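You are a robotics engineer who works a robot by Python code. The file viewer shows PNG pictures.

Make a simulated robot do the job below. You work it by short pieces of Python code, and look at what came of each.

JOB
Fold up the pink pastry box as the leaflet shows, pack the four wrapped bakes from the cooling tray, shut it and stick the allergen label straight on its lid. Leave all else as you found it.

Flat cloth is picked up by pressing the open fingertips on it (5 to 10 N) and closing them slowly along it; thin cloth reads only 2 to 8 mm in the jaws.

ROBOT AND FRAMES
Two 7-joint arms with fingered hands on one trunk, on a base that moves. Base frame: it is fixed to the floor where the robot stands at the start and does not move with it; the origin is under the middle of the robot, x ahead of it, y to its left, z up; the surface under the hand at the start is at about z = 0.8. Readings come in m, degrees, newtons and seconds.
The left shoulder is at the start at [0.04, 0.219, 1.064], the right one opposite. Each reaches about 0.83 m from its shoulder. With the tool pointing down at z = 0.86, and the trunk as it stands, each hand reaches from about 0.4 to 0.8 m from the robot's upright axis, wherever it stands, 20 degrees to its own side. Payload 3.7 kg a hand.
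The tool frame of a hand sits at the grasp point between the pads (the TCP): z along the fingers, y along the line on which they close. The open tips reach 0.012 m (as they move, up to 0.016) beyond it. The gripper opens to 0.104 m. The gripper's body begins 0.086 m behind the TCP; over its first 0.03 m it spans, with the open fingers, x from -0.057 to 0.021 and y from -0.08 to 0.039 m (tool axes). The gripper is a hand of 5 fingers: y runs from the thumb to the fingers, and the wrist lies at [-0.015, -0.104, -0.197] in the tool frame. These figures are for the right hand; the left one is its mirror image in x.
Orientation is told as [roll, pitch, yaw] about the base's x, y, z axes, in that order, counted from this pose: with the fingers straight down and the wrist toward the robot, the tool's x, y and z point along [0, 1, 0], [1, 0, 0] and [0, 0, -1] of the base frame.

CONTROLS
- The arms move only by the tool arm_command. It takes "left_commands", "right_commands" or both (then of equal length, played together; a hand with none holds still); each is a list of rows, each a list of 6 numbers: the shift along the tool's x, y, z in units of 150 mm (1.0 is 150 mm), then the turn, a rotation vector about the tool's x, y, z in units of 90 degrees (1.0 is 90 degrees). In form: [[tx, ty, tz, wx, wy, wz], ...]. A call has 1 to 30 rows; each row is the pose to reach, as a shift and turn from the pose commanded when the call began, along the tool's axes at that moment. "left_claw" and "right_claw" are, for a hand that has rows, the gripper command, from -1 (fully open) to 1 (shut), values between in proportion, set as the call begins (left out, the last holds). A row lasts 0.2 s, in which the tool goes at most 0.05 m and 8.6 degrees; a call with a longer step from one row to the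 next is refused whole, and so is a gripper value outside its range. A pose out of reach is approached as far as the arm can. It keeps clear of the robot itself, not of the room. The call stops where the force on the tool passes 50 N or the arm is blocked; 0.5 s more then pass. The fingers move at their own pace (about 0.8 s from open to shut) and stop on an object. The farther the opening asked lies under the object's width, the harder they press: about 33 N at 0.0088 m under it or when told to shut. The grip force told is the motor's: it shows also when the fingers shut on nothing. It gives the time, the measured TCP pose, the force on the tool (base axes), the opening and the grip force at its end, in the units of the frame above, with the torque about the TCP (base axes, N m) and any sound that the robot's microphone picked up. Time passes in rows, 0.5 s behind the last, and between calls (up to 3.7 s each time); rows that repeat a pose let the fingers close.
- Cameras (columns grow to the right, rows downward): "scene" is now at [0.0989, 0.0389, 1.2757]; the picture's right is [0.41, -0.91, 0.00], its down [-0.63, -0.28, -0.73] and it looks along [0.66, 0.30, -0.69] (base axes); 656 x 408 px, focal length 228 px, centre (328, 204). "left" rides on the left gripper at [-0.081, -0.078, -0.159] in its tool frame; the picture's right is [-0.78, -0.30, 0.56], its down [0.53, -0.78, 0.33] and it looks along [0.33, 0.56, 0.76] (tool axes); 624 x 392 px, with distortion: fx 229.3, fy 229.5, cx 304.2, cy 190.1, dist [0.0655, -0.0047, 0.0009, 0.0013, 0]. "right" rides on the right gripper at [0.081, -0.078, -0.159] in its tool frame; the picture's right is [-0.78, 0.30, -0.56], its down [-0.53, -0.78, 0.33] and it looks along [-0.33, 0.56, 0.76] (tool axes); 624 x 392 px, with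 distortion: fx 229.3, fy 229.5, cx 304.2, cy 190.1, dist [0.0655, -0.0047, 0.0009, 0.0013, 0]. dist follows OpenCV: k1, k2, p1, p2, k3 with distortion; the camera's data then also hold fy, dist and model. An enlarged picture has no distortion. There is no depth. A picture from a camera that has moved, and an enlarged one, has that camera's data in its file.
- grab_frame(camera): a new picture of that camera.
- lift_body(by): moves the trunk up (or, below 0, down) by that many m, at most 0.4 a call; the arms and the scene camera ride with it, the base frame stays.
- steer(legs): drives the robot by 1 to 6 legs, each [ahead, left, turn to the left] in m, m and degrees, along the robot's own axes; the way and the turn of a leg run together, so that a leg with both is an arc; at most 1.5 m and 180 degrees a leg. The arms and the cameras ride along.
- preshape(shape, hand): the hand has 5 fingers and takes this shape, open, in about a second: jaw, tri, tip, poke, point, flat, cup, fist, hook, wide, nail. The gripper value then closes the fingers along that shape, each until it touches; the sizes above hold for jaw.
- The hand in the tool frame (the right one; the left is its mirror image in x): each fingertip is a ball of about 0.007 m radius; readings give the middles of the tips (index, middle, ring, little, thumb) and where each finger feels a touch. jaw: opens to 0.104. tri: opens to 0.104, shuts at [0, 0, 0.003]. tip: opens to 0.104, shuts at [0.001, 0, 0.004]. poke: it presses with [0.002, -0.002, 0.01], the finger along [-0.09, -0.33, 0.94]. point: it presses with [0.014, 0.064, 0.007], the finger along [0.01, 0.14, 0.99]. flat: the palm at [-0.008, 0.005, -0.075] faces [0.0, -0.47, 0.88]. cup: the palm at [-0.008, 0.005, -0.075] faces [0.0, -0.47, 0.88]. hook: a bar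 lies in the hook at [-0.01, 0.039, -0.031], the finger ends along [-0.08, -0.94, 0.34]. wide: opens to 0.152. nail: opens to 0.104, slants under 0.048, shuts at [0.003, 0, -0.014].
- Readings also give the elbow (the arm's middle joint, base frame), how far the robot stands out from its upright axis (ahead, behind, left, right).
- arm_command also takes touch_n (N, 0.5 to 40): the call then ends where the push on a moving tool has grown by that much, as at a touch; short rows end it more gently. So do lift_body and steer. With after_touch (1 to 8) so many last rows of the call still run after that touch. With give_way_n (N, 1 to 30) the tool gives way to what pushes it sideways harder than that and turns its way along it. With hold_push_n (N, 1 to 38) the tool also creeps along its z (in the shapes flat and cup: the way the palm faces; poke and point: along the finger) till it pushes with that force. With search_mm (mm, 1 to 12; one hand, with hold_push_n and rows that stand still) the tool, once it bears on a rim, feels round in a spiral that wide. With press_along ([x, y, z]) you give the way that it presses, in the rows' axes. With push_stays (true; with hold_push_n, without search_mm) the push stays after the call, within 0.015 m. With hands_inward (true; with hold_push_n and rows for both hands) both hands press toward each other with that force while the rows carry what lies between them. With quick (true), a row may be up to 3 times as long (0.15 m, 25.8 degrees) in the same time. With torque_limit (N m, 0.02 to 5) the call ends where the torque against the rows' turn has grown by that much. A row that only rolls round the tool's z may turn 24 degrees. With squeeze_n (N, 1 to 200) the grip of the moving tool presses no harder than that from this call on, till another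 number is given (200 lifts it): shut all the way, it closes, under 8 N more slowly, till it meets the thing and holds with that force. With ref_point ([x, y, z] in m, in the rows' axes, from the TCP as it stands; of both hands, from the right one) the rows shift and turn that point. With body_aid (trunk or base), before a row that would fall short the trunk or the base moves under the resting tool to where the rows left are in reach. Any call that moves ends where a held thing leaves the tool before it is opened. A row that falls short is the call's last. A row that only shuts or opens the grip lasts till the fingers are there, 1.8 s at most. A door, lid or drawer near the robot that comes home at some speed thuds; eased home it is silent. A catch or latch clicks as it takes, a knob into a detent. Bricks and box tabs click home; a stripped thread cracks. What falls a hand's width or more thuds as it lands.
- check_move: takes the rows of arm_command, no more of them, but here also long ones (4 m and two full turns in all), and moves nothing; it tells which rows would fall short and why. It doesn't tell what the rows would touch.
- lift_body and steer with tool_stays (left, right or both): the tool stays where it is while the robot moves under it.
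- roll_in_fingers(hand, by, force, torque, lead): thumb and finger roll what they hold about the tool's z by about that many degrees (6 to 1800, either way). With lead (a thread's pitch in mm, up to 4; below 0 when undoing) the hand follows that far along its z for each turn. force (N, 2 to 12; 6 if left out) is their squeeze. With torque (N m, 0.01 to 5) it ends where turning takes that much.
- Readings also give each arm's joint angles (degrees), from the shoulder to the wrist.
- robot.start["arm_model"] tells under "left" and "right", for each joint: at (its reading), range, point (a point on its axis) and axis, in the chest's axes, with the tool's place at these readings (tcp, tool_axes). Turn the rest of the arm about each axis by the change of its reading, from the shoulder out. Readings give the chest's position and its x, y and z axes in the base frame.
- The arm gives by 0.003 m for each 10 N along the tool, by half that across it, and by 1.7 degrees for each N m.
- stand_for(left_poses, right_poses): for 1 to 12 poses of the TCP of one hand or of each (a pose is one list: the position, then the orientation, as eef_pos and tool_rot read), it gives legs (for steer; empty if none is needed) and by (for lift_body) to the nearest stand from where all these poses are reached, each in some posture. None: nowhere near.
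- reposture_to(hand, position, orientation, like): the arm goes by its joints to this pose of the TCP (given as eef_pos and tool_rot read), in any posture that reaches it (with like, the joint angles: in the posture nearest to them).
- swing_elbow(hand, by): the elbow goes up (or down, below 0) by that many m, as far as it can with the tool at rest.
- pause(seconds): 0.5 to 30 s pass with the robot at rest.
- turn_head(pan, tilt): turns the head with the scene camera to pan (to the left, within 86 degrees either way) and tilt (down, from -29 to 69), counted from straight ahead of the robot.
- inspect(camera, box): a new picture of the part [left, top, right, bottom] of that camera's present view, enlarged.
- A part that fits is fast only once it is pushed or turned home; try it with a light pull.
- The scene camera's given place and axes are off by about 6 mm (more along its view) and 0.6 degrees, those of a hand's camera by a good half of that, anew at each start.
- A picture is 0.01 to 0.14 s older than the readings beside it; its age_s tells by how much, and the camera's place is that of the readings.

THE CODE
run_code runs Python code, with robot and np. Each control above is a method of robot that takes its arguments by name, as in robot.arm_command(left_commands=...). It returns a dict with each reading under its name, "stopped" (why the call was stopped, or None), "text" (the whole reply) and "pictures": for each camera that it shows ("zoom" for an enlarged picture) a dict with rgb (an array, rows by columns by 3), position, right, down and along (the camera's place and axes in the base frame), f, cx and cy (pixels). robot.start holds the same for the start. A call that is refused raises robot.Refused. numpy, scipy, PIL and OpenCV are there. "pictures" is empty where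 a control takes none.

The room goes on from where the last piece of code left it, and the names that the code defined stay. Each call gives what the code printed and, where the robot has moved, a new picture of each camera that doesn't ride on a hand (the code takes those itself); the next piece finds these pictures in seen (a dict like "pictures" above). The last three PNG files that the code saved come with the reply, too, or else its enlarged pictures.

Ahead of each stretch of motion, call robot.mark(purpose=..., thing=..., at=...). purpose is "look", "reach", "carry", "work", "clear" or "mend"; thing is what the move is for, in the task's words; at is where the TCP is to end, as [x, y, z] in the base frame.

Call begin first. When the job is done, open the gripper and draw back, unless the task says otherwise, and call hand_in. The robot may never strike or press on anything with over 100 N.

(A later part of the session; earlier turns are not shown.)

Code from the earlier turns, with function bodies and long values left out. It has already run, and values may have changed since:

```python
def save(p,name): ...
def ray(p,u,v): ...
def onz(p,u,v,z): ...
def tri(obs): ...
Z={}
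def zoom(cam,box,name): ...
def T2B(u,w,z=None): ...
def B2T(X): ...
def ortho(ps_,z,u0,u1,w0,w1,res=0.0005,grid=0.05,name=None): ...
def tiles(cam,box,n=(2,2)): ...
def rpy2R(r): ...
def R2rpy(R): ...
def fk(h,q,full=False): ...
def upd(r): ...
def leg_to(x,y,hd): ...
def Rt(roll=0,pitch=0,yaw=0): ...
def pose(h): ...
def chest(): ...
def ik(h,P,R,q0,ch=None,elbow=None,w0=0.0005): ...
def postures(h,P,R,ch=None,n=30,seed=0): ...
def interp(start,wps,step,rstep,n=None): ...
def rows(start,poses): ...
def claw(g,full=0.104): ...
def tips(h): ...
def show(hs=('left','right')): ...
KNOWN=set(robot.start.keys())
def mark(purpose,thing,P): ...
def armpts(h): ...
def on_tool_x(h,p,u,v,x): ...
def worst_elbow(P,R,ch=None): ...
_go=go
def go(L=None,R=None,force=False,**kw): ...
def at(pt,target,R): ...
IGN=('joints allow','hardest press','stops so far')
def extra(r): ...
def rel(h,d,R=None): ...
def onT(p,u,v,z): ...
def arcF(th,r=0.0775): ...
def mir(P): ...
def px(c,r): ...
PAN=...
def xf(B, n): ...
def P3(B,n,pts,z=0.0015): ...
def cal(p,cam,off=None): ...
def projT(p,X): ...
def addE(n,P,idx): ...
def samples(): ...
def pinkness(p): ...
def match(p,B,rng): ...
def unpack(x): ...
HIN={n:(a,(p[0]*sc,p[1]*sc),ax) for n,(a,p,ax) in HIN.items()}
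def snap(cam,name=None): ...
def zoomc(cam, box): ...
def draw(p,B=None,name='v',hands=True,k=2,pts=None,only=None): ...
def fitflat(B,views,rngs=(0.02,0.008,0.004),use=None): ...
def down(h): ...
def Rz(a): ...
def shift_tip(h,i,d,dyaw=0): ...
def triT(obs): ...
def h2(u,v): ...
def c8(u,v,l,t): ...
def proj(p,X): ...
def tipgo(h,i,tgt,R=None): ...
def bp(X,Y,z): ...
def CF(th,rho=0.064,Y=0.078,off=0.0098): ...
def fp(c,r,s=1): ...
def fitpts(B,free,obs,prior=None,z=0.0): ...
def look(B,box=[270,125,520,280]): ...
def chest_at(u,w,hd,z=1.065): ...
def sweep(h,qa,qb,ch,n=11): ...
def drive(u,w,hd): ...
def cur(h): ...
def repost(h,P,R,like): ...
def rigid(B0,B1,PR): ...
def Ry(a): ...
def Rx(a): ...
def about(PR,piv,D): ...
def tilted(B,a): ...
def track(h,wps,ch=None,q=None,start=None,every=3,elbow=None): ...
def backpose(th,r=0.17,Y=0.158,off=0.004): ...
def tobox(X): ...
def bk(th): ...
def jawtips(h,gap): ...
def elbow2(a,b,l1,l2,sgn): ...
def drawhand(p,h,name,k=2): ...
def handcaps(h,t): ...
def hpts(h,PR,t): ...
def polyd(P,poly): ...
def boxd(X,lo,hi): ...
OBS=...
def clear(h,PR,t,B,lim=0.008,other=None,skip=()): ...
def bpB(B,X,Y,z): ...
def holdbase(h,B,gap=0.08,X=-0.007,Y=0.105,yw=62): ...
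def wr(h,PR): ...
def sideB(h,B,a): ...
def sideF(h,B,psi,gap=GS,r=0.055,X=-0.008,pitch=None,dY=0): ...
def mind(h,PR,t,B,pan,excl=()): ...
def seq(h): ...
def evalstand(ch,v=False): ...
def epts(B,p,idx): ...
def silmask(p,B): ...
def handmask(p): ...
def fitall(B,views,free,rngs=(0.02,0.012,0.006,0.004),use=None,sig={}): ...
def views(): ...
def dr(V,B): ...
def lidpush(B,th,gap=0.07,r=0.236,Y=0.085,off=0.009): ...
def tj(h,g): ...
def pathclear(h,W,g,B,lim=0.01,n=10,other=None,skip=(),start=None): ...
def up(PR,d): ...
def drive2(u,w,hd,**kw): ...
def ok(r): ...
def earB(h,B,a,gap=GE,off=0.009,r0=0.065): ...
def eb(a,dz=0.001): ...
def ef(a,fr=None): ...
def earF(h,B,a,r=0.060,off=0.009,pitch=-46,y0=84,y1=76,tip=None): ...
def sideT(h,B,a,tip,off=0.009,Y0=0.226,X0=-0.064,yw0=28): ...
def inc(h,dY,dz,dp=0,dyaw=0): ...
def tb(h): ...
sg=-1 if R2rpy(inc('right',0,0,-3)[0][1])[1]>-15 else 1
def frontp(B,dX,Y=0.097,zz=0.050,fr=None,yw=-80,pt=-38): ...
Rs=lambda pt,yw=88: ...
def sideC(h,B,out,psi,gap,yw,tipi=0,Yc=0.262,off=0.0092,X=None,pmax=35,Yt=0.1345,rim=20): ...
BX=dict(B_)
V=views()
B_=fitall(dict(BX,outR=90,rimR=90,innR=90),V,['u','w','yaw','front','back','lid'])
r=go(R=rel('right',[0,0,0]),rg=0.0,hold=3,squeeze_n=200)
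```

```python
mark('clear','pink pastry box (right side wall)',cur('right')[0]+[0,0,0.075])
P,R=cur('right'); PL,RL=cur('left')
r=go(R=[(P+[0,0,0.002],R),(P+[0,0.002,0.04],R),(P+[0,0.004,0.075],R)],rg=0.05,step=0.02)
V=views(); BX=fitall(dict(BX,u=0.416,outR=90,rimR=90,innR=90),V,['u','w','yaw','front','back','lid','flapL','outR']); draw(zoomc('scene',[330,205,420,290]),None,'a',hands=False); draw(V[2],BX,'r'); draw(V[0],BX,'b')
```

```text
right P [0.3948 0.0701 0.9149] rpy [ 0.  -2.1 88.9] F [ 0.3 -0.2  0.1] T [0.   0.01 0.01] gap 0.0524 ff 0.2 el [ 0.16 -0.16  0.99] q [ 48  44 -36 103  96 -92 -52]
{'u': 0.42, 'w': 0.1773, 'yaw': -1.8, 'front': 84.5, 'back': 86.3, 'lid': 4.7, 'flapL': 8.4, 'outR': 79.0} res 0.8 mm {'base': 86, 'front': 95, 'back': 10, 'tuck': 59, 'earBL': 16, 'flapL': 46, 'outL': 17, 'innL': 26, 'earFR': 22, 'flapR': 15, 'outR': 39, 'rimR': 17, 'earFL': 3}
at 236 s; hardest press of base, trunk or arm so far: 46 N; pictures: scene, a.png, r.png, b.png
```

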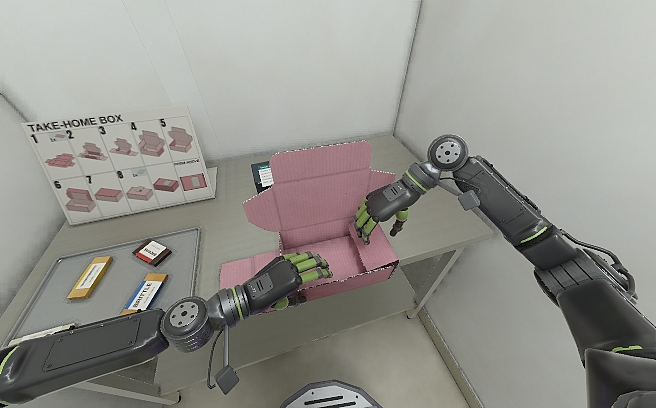

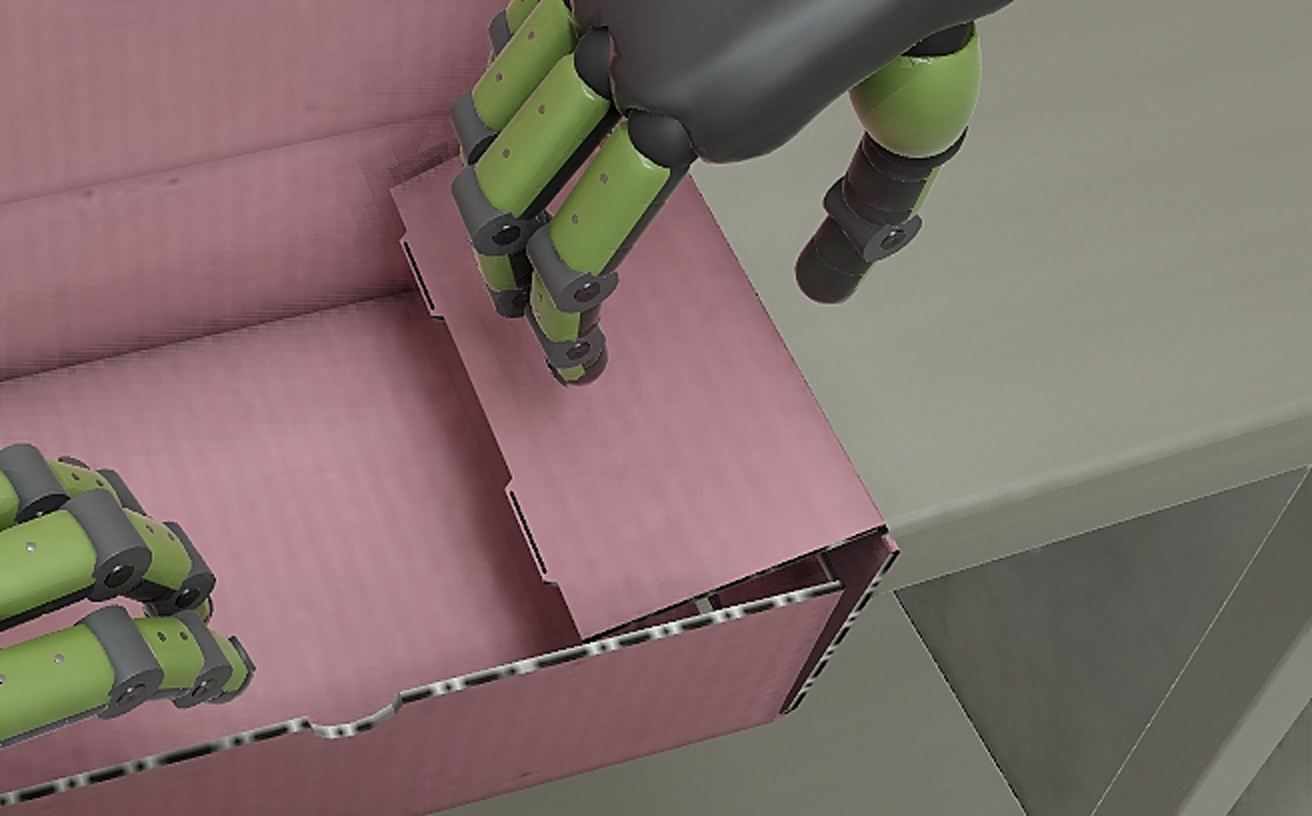

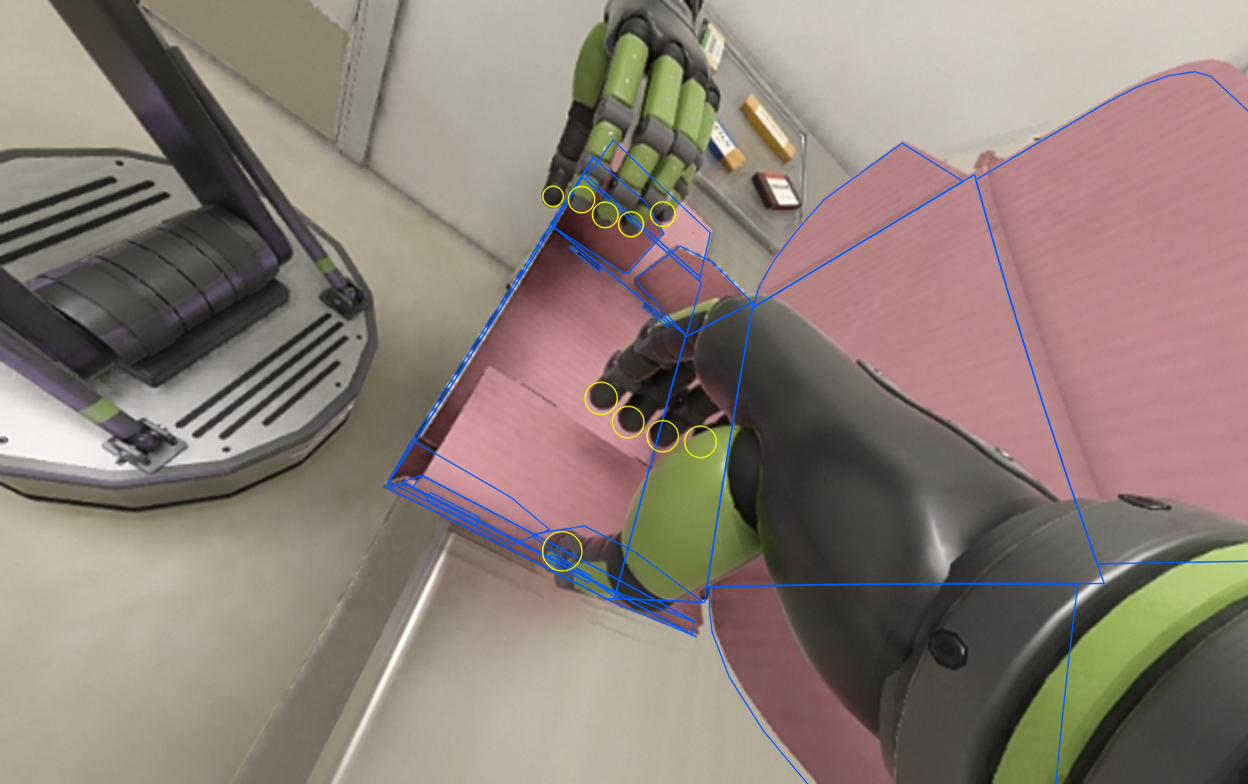

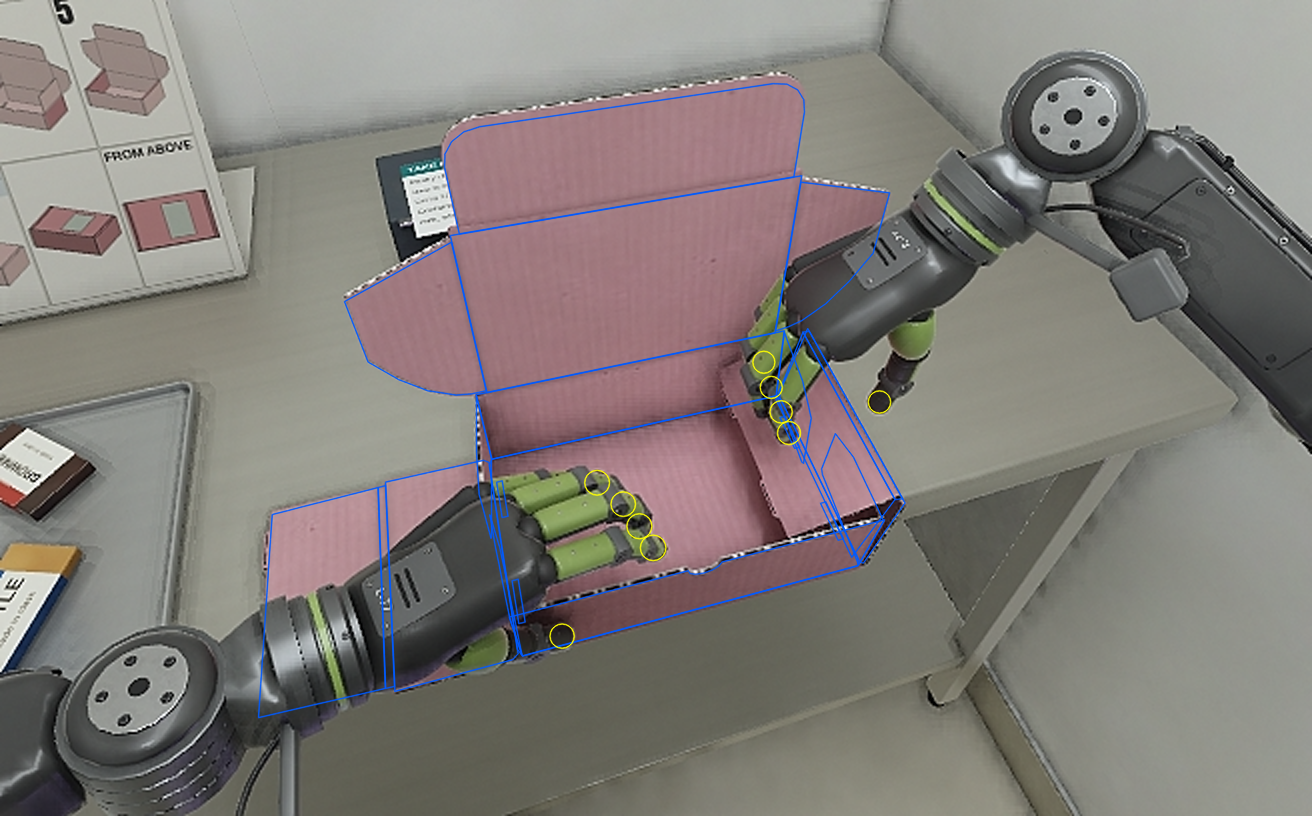

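```python
Za=Z['a']
BX=fitpts(dict(BX,outR=79,rimR=45,innR=85),['outR','rimR','innR'],[(V[2],'innR',(-0.0738,-0.2868),(490,367)),(Za,'innR',(-0.0738,-0.2868),(583,637)),(Za,'innR',(0.0738,-0.2868),(390,190)),(Za,'outR',(-0.0802,-0.2033),(897,549)),(Za,'innR',(-0.0768,-0.209),(884,528)),(V[2],'innR',(-0.0768,-0.209),(425,475))],prior={'rimR':(45,30)},z=-0.0015)
B=dict(BX); tb('right'); draw(Za,B,'a',only=('outR','rimR','innR','front','earFR','base'),hands=False)
W=[]
for o,ps,pm,Yc in ((B['outR'],B['rimR']+B['innR']-5,8,0.262),(84,133,12,0.262),(87,138,13,0.266)):
    PR,b,q,pt=sideC('right',B,o,ps,0.052,90,pmax=pm,Yc=Yc,rim=45,X=-0.018); W.append(PR); print(np.round(PR[0],3),q,pt,clear('right',PR,tj('right',0.052),b,0.008))
pathclear('right',W[:1],0.052,B,0.006,n=5)
```

```text
{'outR': 80.0, 'rimR': 31.4, 'innR': 89.4} [1.5 1.  1.1 1.2 1.8 1.2]
[[-0.0293, -0.0743, 0.1106], [-0.0114, -0.076, 0.1097], [0.006, -0.0751, 0.115], [0.0194, -0.0737, 0.1265], [-0.0216, -0.1426, 0.1105]]
[0.405 0.064 0.878] [-0.012 -0.147  0.07 ] 8.0 index2/innR:0 middle2/innR:0 thumb2/outR:2 thumb2/rimR:4 ring2/innR:4
[0.405 0.065 0.858] [-0.012 -0.146  0.046] 12.0 index2/innR:0 middle2/innR:0 ring2/innR:3
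[0.405 0.068 0.848] [-0.012 -0.142  0.036] 13.0 index2/innR:0 middle2/innR:0 ring2/innR:3
r 1 [0.399 0.068 0.9  ] thumb2/rimR:4 thumb2/innR:4
r 2 [0.401 0.067 0.893] thumb2/outR:1 thumb2/rimR:1 thumb2/innR:1
r 3 [0.403 0.065 0.886] thumb2/outR:0 thumb2/rimR:0 thumb2/innR:4
r 4 [0.405 0.064 0.878] thumb2/outR:2 thumb2/rimR:4 middle2/innR:4 index2/innR:5
at 236 s; hardest press of base, trunk or arm so far: 46 N; pictures: a.png
```

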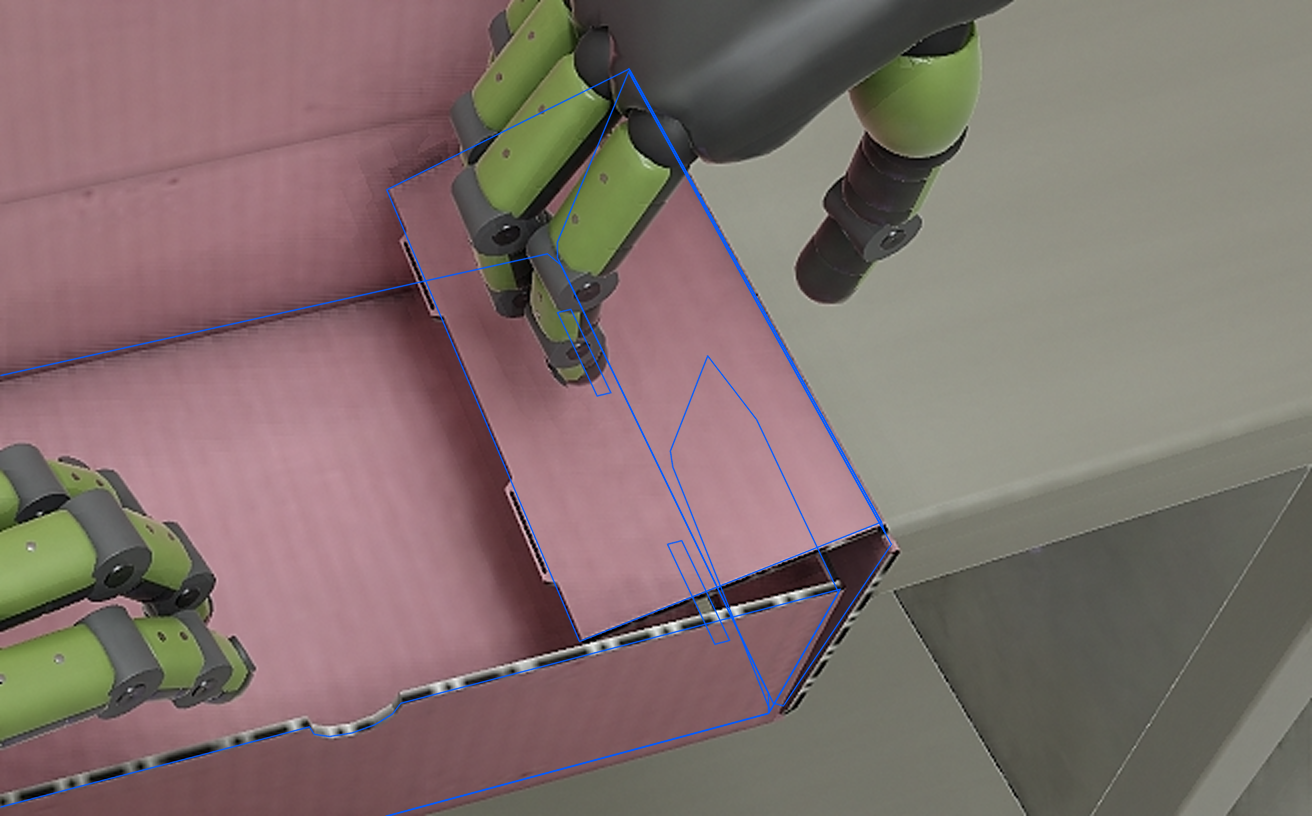

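```python
import inspect as _i
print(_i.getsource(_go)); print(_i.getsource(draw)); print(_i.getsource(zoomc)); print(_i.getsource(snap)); print(HIN); print(PAN); print(OBS)
show()
V=views(); dr(V,BX)
```

```text
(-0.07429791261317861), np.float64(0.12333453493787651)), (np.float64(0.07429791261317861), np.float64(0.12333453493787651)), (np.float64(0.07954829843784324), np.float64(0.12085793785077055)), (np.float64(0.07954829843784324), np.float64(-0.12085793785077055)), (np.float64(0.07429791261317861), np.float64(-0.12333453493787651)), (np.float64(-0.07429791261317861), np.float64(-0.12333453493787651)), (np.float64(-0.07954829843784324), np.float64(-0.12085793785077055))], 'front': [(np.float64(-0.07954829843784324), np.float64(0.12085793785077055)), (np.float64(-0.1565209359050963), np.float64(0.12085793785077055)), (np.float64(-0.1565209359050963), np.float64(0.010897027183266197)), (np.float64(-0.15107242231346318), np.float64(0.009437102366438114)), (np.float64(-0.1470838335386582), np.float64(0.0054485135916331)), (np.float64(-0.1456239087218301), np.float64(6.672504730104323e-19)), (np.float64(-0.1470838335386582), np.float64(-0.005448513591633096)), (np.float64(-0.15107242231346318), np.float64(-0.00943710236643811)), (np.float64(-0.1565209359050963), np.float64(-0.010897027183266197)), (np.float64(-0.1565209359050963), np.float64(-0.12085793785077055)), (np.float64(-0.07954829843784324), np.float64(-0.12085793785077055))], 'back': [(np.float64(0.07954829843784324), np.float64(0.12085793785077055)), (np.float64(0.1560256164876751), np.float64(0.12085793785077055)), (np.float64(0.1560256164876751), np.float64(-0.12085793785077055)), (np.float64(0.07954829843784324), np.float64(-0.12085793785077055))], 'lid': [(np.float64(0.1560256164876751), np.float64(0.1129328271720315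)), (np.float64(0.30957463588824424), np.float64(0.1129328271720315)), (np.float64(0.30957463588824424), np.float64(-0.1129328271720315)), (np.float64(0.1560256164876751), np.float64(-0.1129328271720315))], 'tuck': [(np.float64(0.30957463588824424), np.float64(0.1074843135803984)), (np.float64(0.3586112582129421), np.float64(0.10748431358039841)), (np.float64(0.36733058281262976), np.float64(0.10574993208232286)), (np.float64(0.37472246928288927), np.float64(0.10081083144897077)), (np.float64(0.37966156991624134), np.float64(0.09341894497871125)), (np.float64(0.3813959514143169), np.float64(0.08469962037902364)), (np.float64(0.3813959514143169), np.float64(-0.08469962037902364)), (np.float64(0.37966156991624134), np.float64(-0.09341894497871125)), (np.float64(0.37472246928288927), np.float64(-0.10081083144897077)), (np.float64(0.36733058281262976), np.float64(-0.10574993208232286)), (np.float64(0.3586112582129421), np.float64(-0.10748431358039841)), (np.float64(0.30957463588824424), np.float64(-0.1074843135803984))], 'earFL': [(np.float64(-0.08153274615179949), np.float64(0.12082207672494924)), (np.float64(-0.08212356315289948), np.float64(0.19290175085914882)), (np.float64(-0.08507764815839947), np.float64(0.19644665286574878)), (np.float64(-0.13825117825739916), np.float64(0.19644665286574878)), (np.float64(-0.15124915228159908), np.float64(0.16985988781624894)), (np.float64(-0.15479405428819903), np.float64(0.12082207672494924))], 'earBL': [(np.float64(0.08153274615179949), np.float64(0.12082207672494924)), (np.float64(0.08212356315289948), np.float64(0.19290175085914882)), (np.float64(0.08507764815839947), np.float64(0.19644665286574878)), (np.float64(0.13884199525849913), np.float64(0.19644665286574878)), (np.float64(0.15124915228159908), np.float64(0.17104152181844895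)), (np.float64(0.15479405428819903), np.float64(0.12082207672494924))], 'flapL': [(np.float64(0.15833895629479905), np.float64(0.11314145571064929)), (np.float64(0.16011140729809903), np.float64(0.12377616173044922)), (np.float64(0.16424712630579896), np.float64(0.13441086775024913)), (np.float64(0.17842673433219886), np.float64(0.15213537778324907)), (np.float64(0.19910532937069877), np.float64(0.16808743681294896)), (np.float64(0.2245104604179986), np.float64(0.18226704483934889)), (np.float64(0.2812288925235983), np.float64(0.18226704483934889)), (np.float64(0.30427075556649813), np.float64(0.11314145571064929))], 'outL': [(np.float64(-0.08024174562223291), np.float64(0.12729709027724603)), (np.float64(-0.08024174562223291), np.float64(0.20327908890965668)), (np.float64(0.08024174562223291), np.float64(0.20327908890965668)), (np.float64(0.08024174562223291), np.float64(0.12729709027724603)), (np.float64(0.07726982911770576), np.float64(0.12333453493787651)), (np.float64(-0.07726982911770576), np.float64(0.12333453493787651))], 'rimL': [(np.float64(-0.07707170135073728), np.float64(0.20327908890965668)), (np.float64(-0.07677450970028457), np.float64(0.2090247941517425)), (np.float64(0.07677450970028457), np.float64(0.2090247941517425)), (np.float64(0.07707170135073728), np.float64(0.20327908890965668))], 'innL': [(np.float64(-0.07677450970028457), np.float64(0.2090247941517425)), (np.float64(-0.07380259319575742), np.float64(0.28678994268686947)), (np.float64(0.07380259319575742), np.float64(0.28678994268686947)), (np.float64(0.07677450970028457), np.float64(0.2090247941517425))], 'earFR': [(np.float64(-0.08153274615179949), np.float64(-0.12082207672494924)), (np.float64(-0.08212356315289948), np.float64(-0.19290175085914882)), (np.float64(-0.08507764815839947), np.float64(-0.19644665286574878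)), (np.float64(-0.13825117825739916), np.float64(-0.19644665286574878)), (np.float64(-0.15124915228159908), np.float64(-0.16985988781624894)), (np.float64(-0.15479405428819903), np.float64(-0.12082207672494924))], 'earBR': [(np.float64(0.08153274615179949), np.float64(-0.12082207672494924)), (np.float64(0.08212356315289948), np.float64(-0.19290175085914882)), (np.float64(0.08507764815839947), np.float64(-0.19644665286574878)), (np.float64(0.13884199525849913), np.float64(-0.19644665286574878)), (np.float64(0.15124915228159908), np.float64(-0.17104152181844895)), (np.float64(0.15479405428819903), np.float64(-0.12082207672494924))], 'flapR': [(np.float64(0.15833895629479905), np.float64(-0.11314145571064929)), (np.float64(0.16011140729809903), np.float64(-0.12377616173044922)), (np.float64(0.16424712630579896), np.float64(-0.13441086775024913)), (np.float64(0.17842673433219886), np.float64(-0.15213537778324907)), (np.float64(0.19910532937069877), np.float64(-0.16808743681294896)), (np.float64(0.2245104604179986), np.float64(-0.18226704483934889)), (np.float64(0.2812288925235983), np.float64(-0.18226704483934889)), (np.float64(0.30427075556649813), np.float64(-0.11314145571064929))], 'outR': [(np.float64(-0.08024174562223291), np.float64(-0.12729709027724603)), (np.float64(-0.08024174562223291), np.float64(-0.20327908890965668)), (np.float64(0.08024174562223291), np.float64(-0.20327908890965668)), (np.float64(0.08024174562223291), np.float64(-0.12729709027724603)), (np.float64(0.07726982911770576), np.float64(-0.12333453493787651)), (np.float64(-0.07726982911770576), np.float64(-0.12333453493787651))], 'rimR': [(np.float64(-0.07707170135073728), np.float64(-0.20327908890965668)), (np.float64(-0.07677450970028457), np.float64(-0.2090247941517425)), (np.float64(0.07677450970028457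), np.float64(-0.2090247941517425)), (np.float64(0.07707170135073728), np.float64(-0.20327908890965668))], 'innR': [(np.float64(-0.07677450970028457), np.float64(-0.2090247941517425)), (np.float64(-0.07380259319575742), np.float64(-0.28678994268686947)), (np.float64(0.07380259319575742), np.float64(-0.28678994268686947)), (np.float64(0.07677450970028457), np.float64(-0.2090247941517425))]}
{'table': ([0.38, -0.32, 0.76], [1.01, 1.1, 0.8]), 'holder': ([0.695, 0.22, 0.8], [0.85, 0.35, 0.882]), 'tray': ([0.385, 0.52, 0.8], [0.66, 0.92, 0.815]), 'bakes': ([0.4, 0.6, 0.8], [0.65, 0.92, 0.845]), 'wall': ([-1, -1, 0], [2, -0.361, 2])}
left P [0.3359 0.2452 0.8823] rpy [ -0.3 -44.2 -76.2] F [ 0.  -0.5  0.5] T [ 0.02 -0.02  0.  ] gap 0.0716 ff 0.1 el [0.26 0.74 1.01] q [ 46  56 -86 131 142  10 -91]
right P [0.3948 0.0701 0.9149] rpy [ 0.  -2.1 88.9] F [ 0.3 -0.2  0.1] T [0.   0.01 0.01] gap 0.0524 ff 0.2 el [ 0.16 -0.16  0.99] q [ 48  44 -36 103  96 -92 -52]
at 236 s; hardest press of base, trunk or arm so far: 46 N; pictures: a.png, l.png, r.png
```

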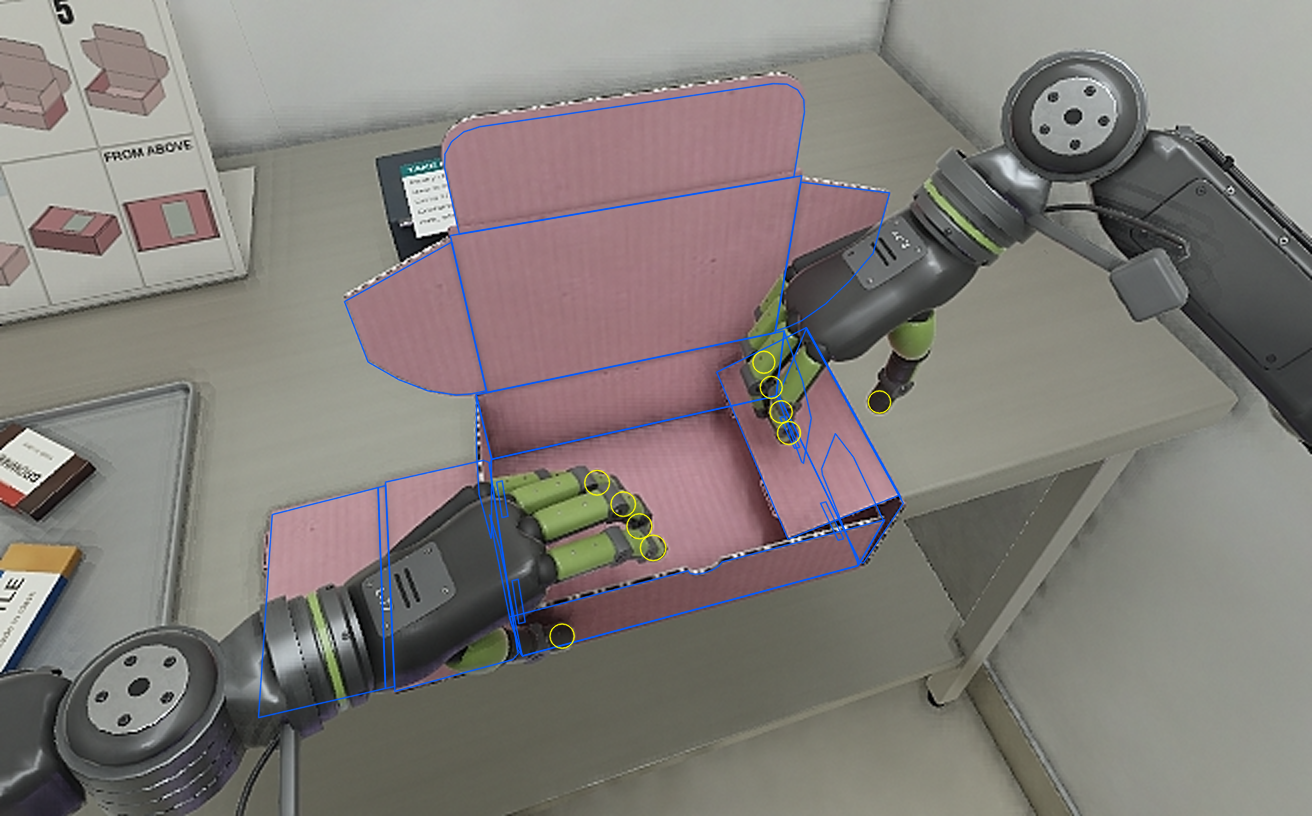

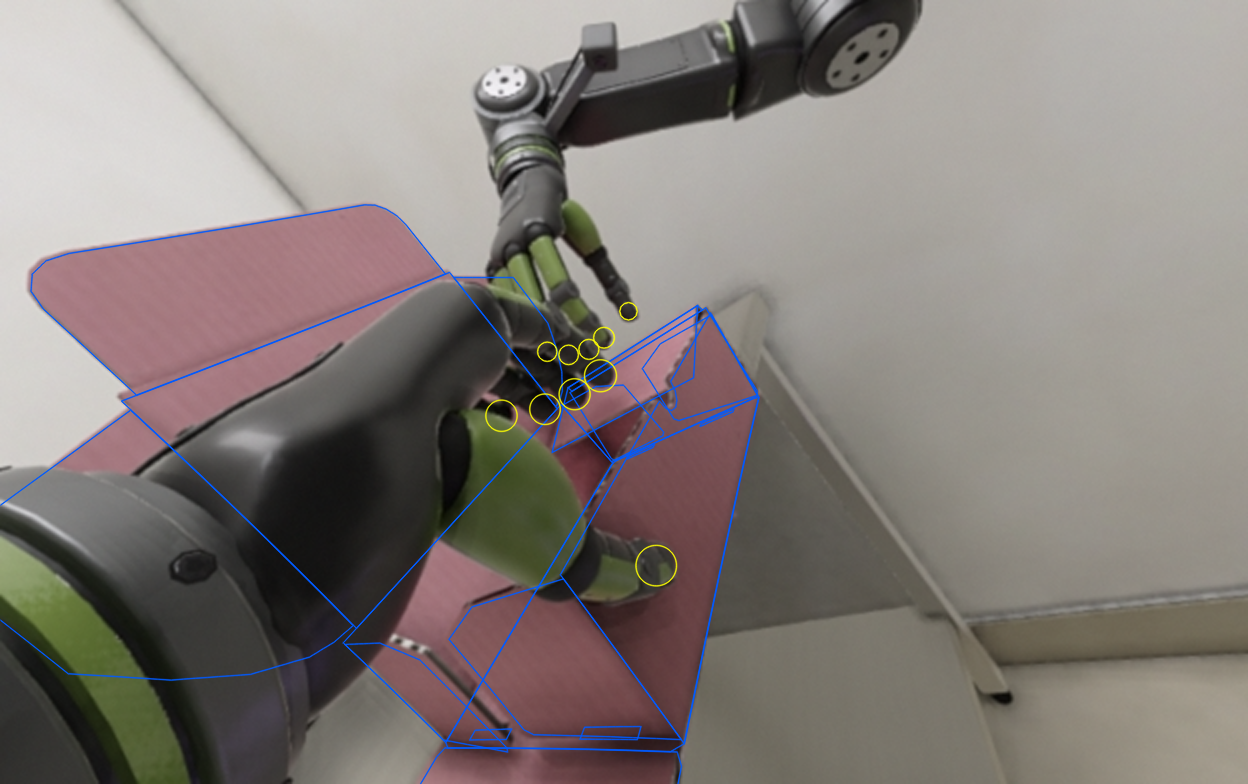

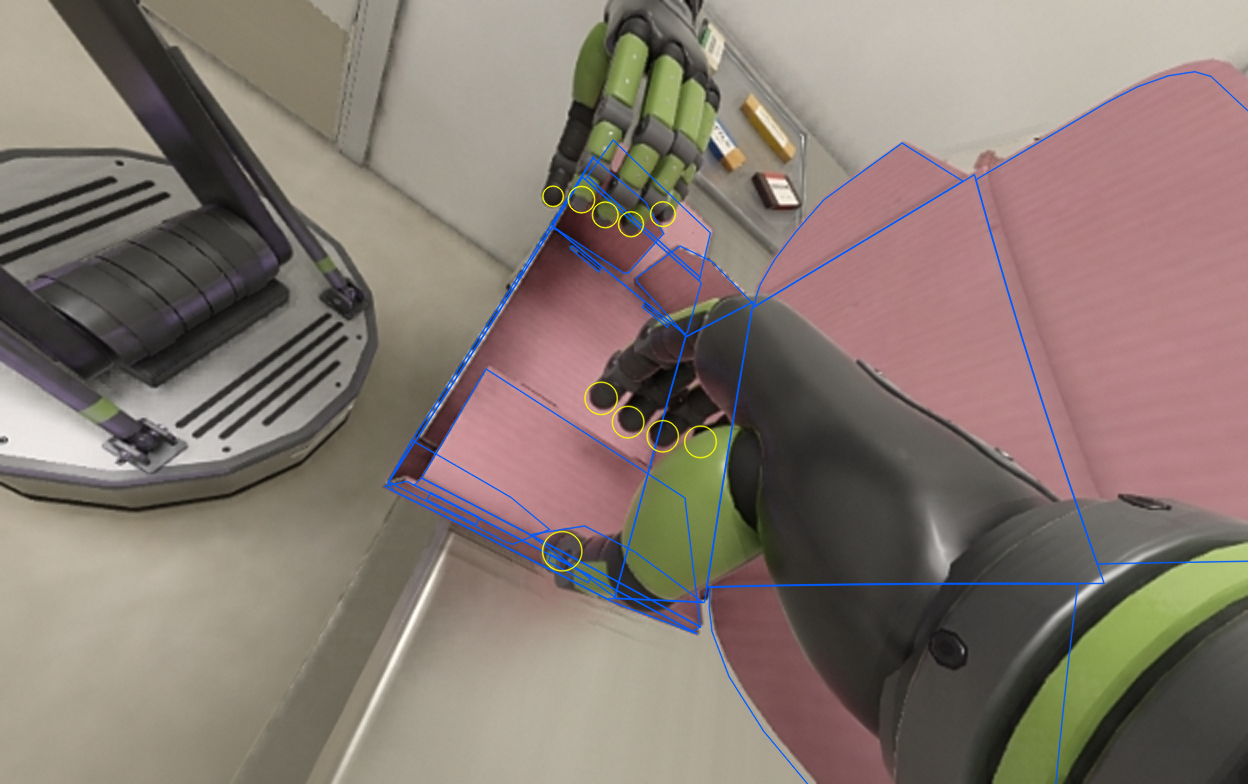

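```python
for w in W: print(np.round(w[0],4),np.round(R2rpy(w[1]),1))
print('sg',sg)
P,R=cur('right'); print(P,R2rpy(R))
for g,dy in [(0.052,0),(0.052,0.004),(0.06,0.002)]:
    W2=[up(w,Rz(BX['yaw'])@np.array([0,-dy,0])) for w in W]
    print(g,dy); pathclear('right',W2,g,BX,lim=0.004,n=8,other=('left',cur('left'),tj('left',0.07)))
```

```text
[0.4046 0.0641 0.8782] [-0.  -8.  88.2]
[0.4046 0.0645 0.8575] [  0.  -12.   88.2]
[0.4047 0.0679 0.8478] [  0.  -13.   88.2]
sg 1
[0.3948 0.0701 0.9149] [ 0.  -2.1 88.9]
0.052 0
r 1 [0.399 0.067 0.898] thumb2/rimR:3 thumb2/innR:3
r 2 [0.401 0.066 0.89 ] thumb2/outR:0 thumb2/rimR:0 thumb2/innR:1
r 3 [0.404 0.065 0.882] thumb2/outR:1 thumb2/rimR:2
r 4 [0.405 0.064 0.873] middle2/innR:0 index2/innR:1 thumb2/outR:3
r 5 [0.405 0.064 0.865] index2/innR:-7 middle2/innR:-7 ring2/innR:-3
r 6 [0.405 0.065 0.856] ring2/innR:-8 middle2/innR:-7 index2/innR:-6 little2/innR:3
r 7 [0.405 0.068 0.848] ring2/innR:-9 middle2/innR:-6 index2/innR:-5 little2/innR:-4 thumb2/outR:3
0.052 0.004
r 2 [0.401 0.063 0.89 ] thumb2/outR:2 thumb2/rimR:2 thumb2/innR:4
r 4 [0.404 0.06  0.874] index2/innR:-1 middle2/innR:-1 ring2/innR:3
r 5 [0.404 0.06  0.865] index2/innR:-8 middle2/innR:-8 ring2/innR:-4
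r 6 [0.404 0.061 0.856] index2/innR:-8 middle2/innR:-8 ring2/innR:-6 little2/innR:1
r 7 [0.405 0.064 0.848] ring2/innR:-8 index2/innR:-7 middle2/innR:-7 little2/innR:-5
0.06 0.002
r 4 [0.405 0.062 0.873] middle2/innR:1 index2/innR:2
r 5 [0.405 0.062 0.865] middle2/innR:-6 index2/innR:-5 ring2/innR:-2
r 6 [0.405 0.063 0.856] ring2/innR:-9 index2/innR:-6 middle2/innR:-5
r 7 [0.405 0.066 0.848] ring2/innR:-8 index2/innR:-7 middle2/innR:-7 little2/innR:-2
at 236 s; hardest press of base, trunk or arm so far: 46 N; pictures: none, as the robot has not moved
```

```python
W2=[up(w,Rz(BX['yaw'])@np.array([0,-0.002,0])) for w in W]
mark('mend','right inner panel of the box',W2[-1][0])
r=ok(go(R=W2,rg=0.06,step=0.012,squeeze_n=12))
r=ok(go(R=inc('right',0.005,-0.010,7*sg),rg=0.036,step=0.005,rstep=3))
tb('right')
V=views(); dr(V,BX)
```

```text
stopped: None {'right_touch': [None, [-0.0113, 0.031, 0.0078], None, None, None]}
right P [0.4062 0.0663 0.8457] rpy [  0.1 -13.1  88.3] F [-0.7  0.4  0.6] T [-0.01 -0.03  0.  ] gap 0.0599 ff 0.0 el [ 0.13 -0.15  0.96] q [ 37  43 -34  92 101 -84 -68]
stopped: None {'right_touch': [[0.0061, 0.024, 0.0069], None, None, None, [0.001, -0.0184, 0.0031]]}
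right P [0.4057 0.0602 0.8357] rpy [ 0.2 -6.2 88.2] F [-0.5 -0.2  0.9] T [-0.01 -0.03  0.  ] gap 0.0438 ff 6.3 el [ 0.14 -0.15  0.97] q [ 39  43 -37  94  95 -85 -64]
[[-0.0165, -0.0886, 0.0323], [0.0002, -0.0878, 0.0329], [0.0168, -0.0882, 0.0374], [0.031, -0.0909, 0.0493], [-0.0114, -0.1429, 0.0292]]
at 239 s; hardest press of base, trunk or arm so far: 46 N; pictures: scene, a.png, l.png, r.png
```

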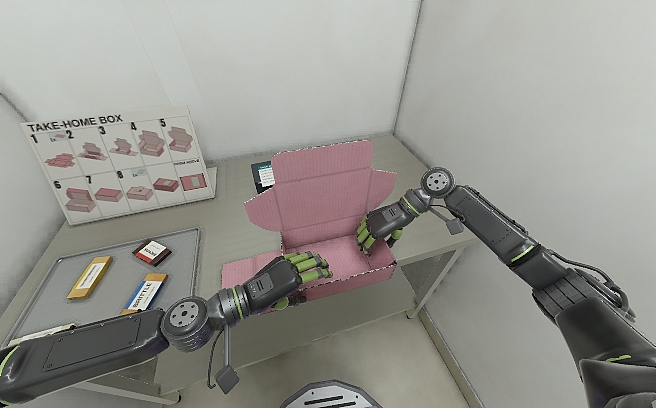

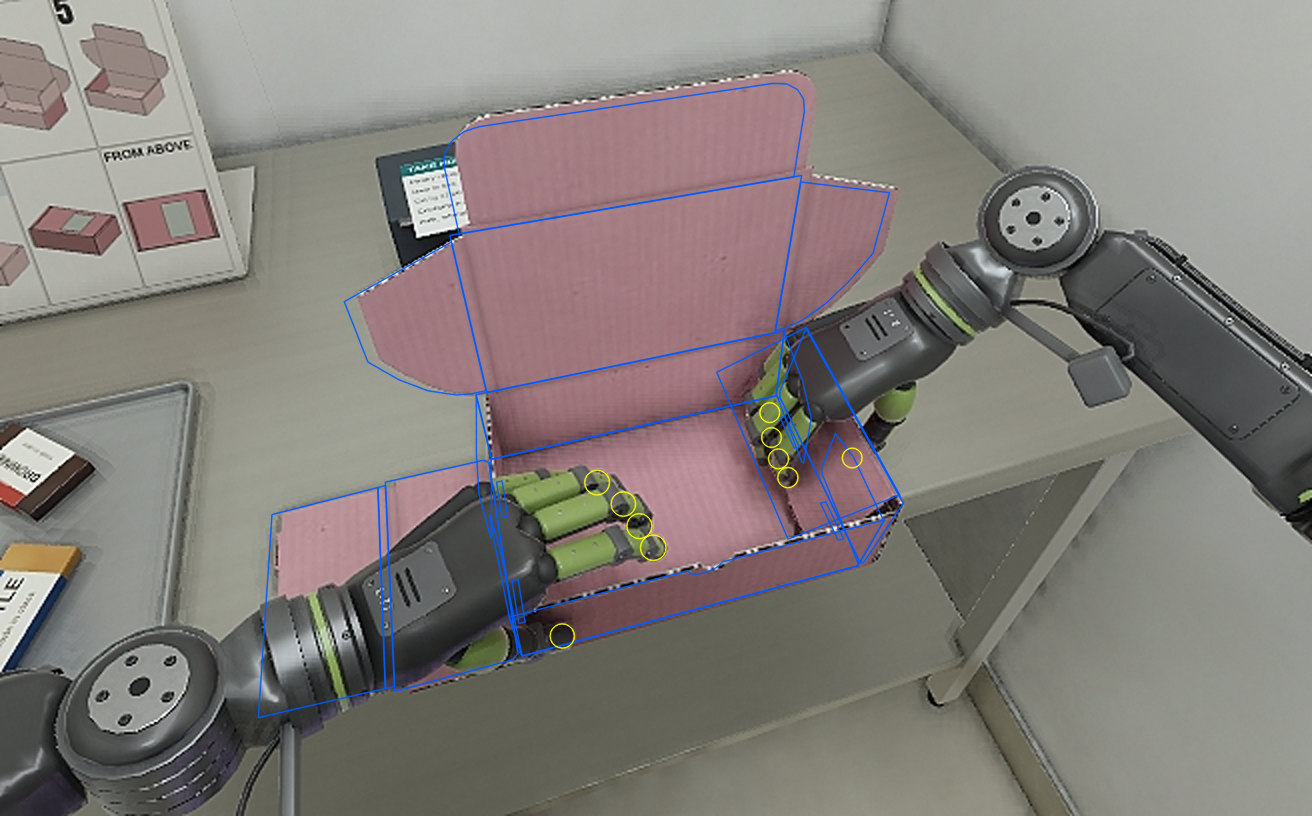

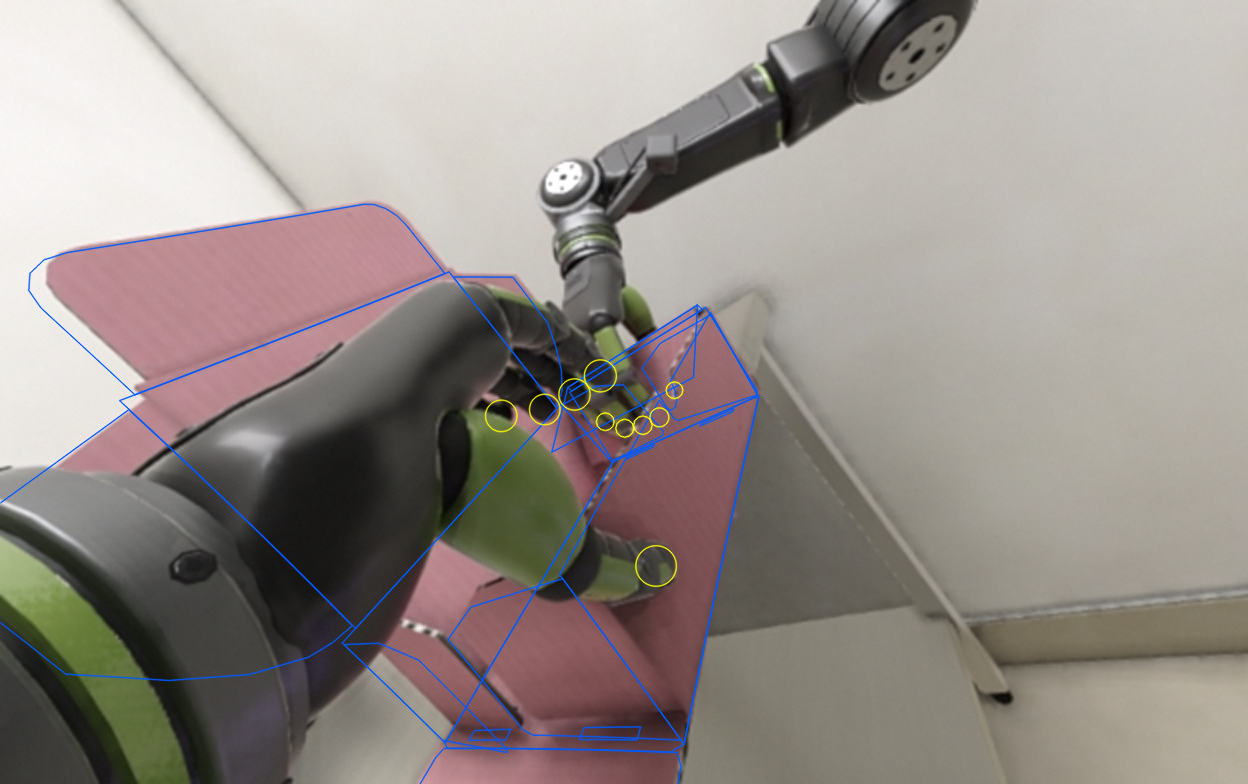

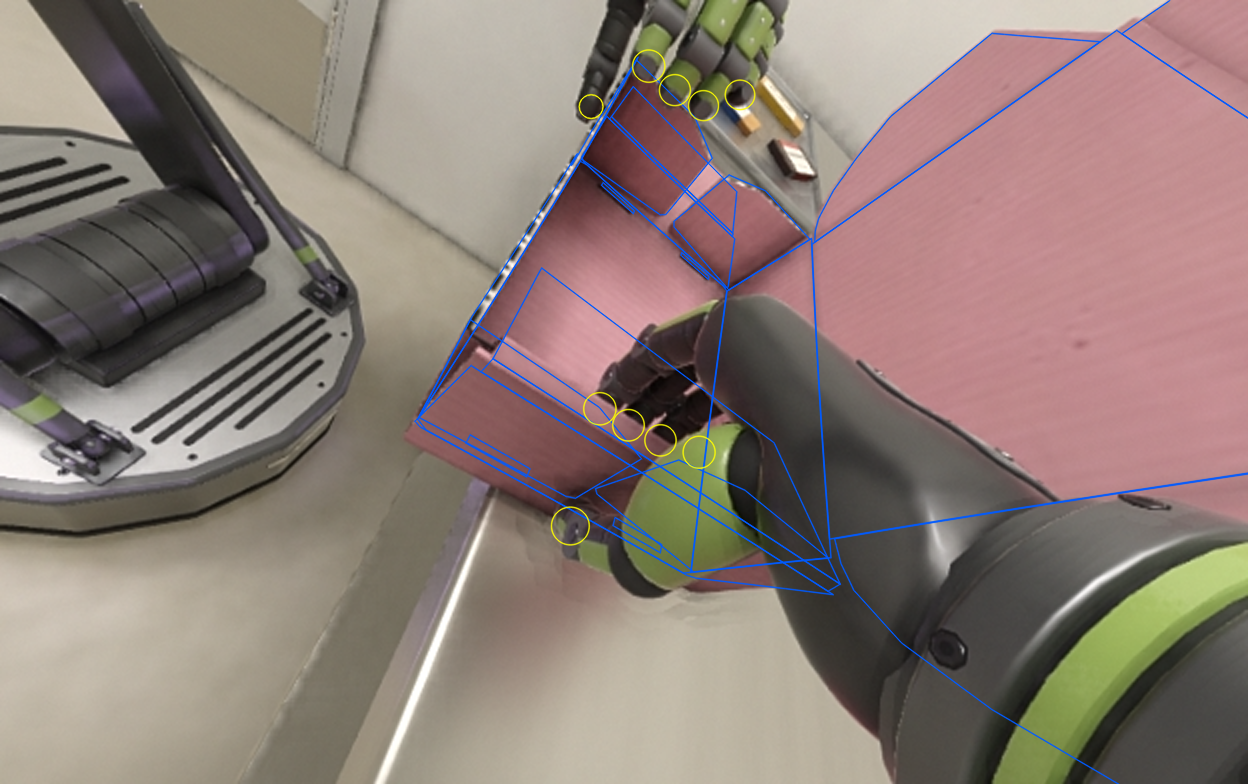

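```python
BX=fitall(BX,V,['u','w','yaw','front','back','lid','flapL','tuck','flapR'],use=['base','front','back','lid','tuck','flapL','flapR','innL','outL'])
tb('right')
from PIL import Image
r1=robot.inspect(camera='scene',box=[335,205,415,305])['pictures']['zoom']
r2=robot.inspect(camera='right',box=[185,130,345,270])['pictures']['zoom']
r3=robot.inspect(camera='left',box=[260,130,400,250])['pictures']['zoom']
for p,n in((r1,'a'),(r2,'r'),(r3,'l')): Image.fromarray(p['rgb']).save(n+'.png')
```

```text
{'u': 0.419, 'w': 0.1697, 'yaw': -1.4, 'front': 85.4, 'back': 85.8, 'lid': 3.4, 'flapL': 12.3, 'tuck': 7.8, 'flapR': 2.2} res 0.5 mm {'base': 83, 'front': 101, 'back': 10, 'tuck': 52, 'flapL': 47, 'outL': 23, 'innL': 19, 'flapR': 23}
[[-0.0161, -0.0808, 0.0323], [0.0006, -0.0801, 0.0329], [0.0172, -0.0806, 0.0374], [0.0313, -0.0834, 0.0493], [-0.0114, -0.1352, 0.0292]]
at 239 s; hardest press of base, trunk or arm so far: 46 N; pictures: a.png, r.png, l.png
```

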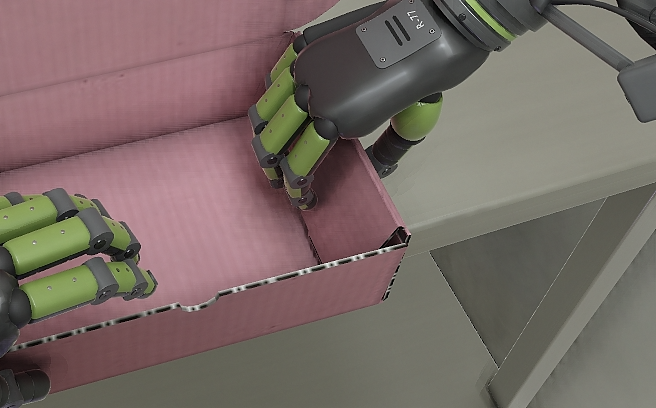

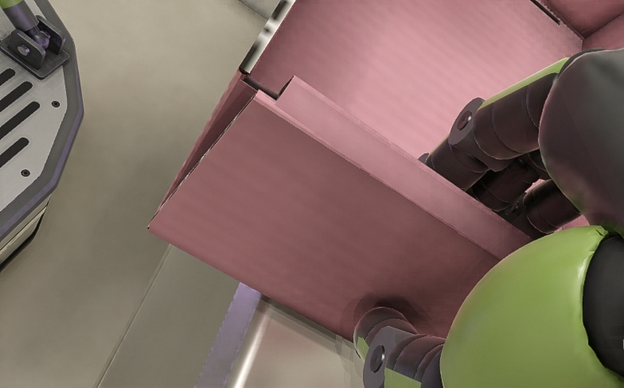

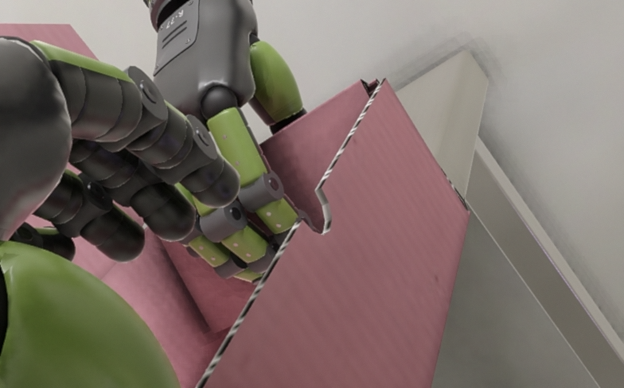

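```python
r1=robot.inspect(camera='scene',box=[385,245,425,285])['pictures']['zoom']
r2=robot.inspect(camera='right',box=[220,150,270,200])['pictures']['zoom']
r3=robot.inspect(camera='left',box=[320,140,370,180])['pictures']['zoom']
for p,n in((r1,'a'),(r2,'r'),(r3,'l')): Image.fromarray(p['rgb']).resize((p['rgb'].shape[1]*2,p['rgb'].shape[0]*2),Image.LANCZOS).save(n+'.png')
```

```text
at 239 s; hardest press of base, trunk or arm so far: 46 N; pictures: a.png, r.png, l.png
```

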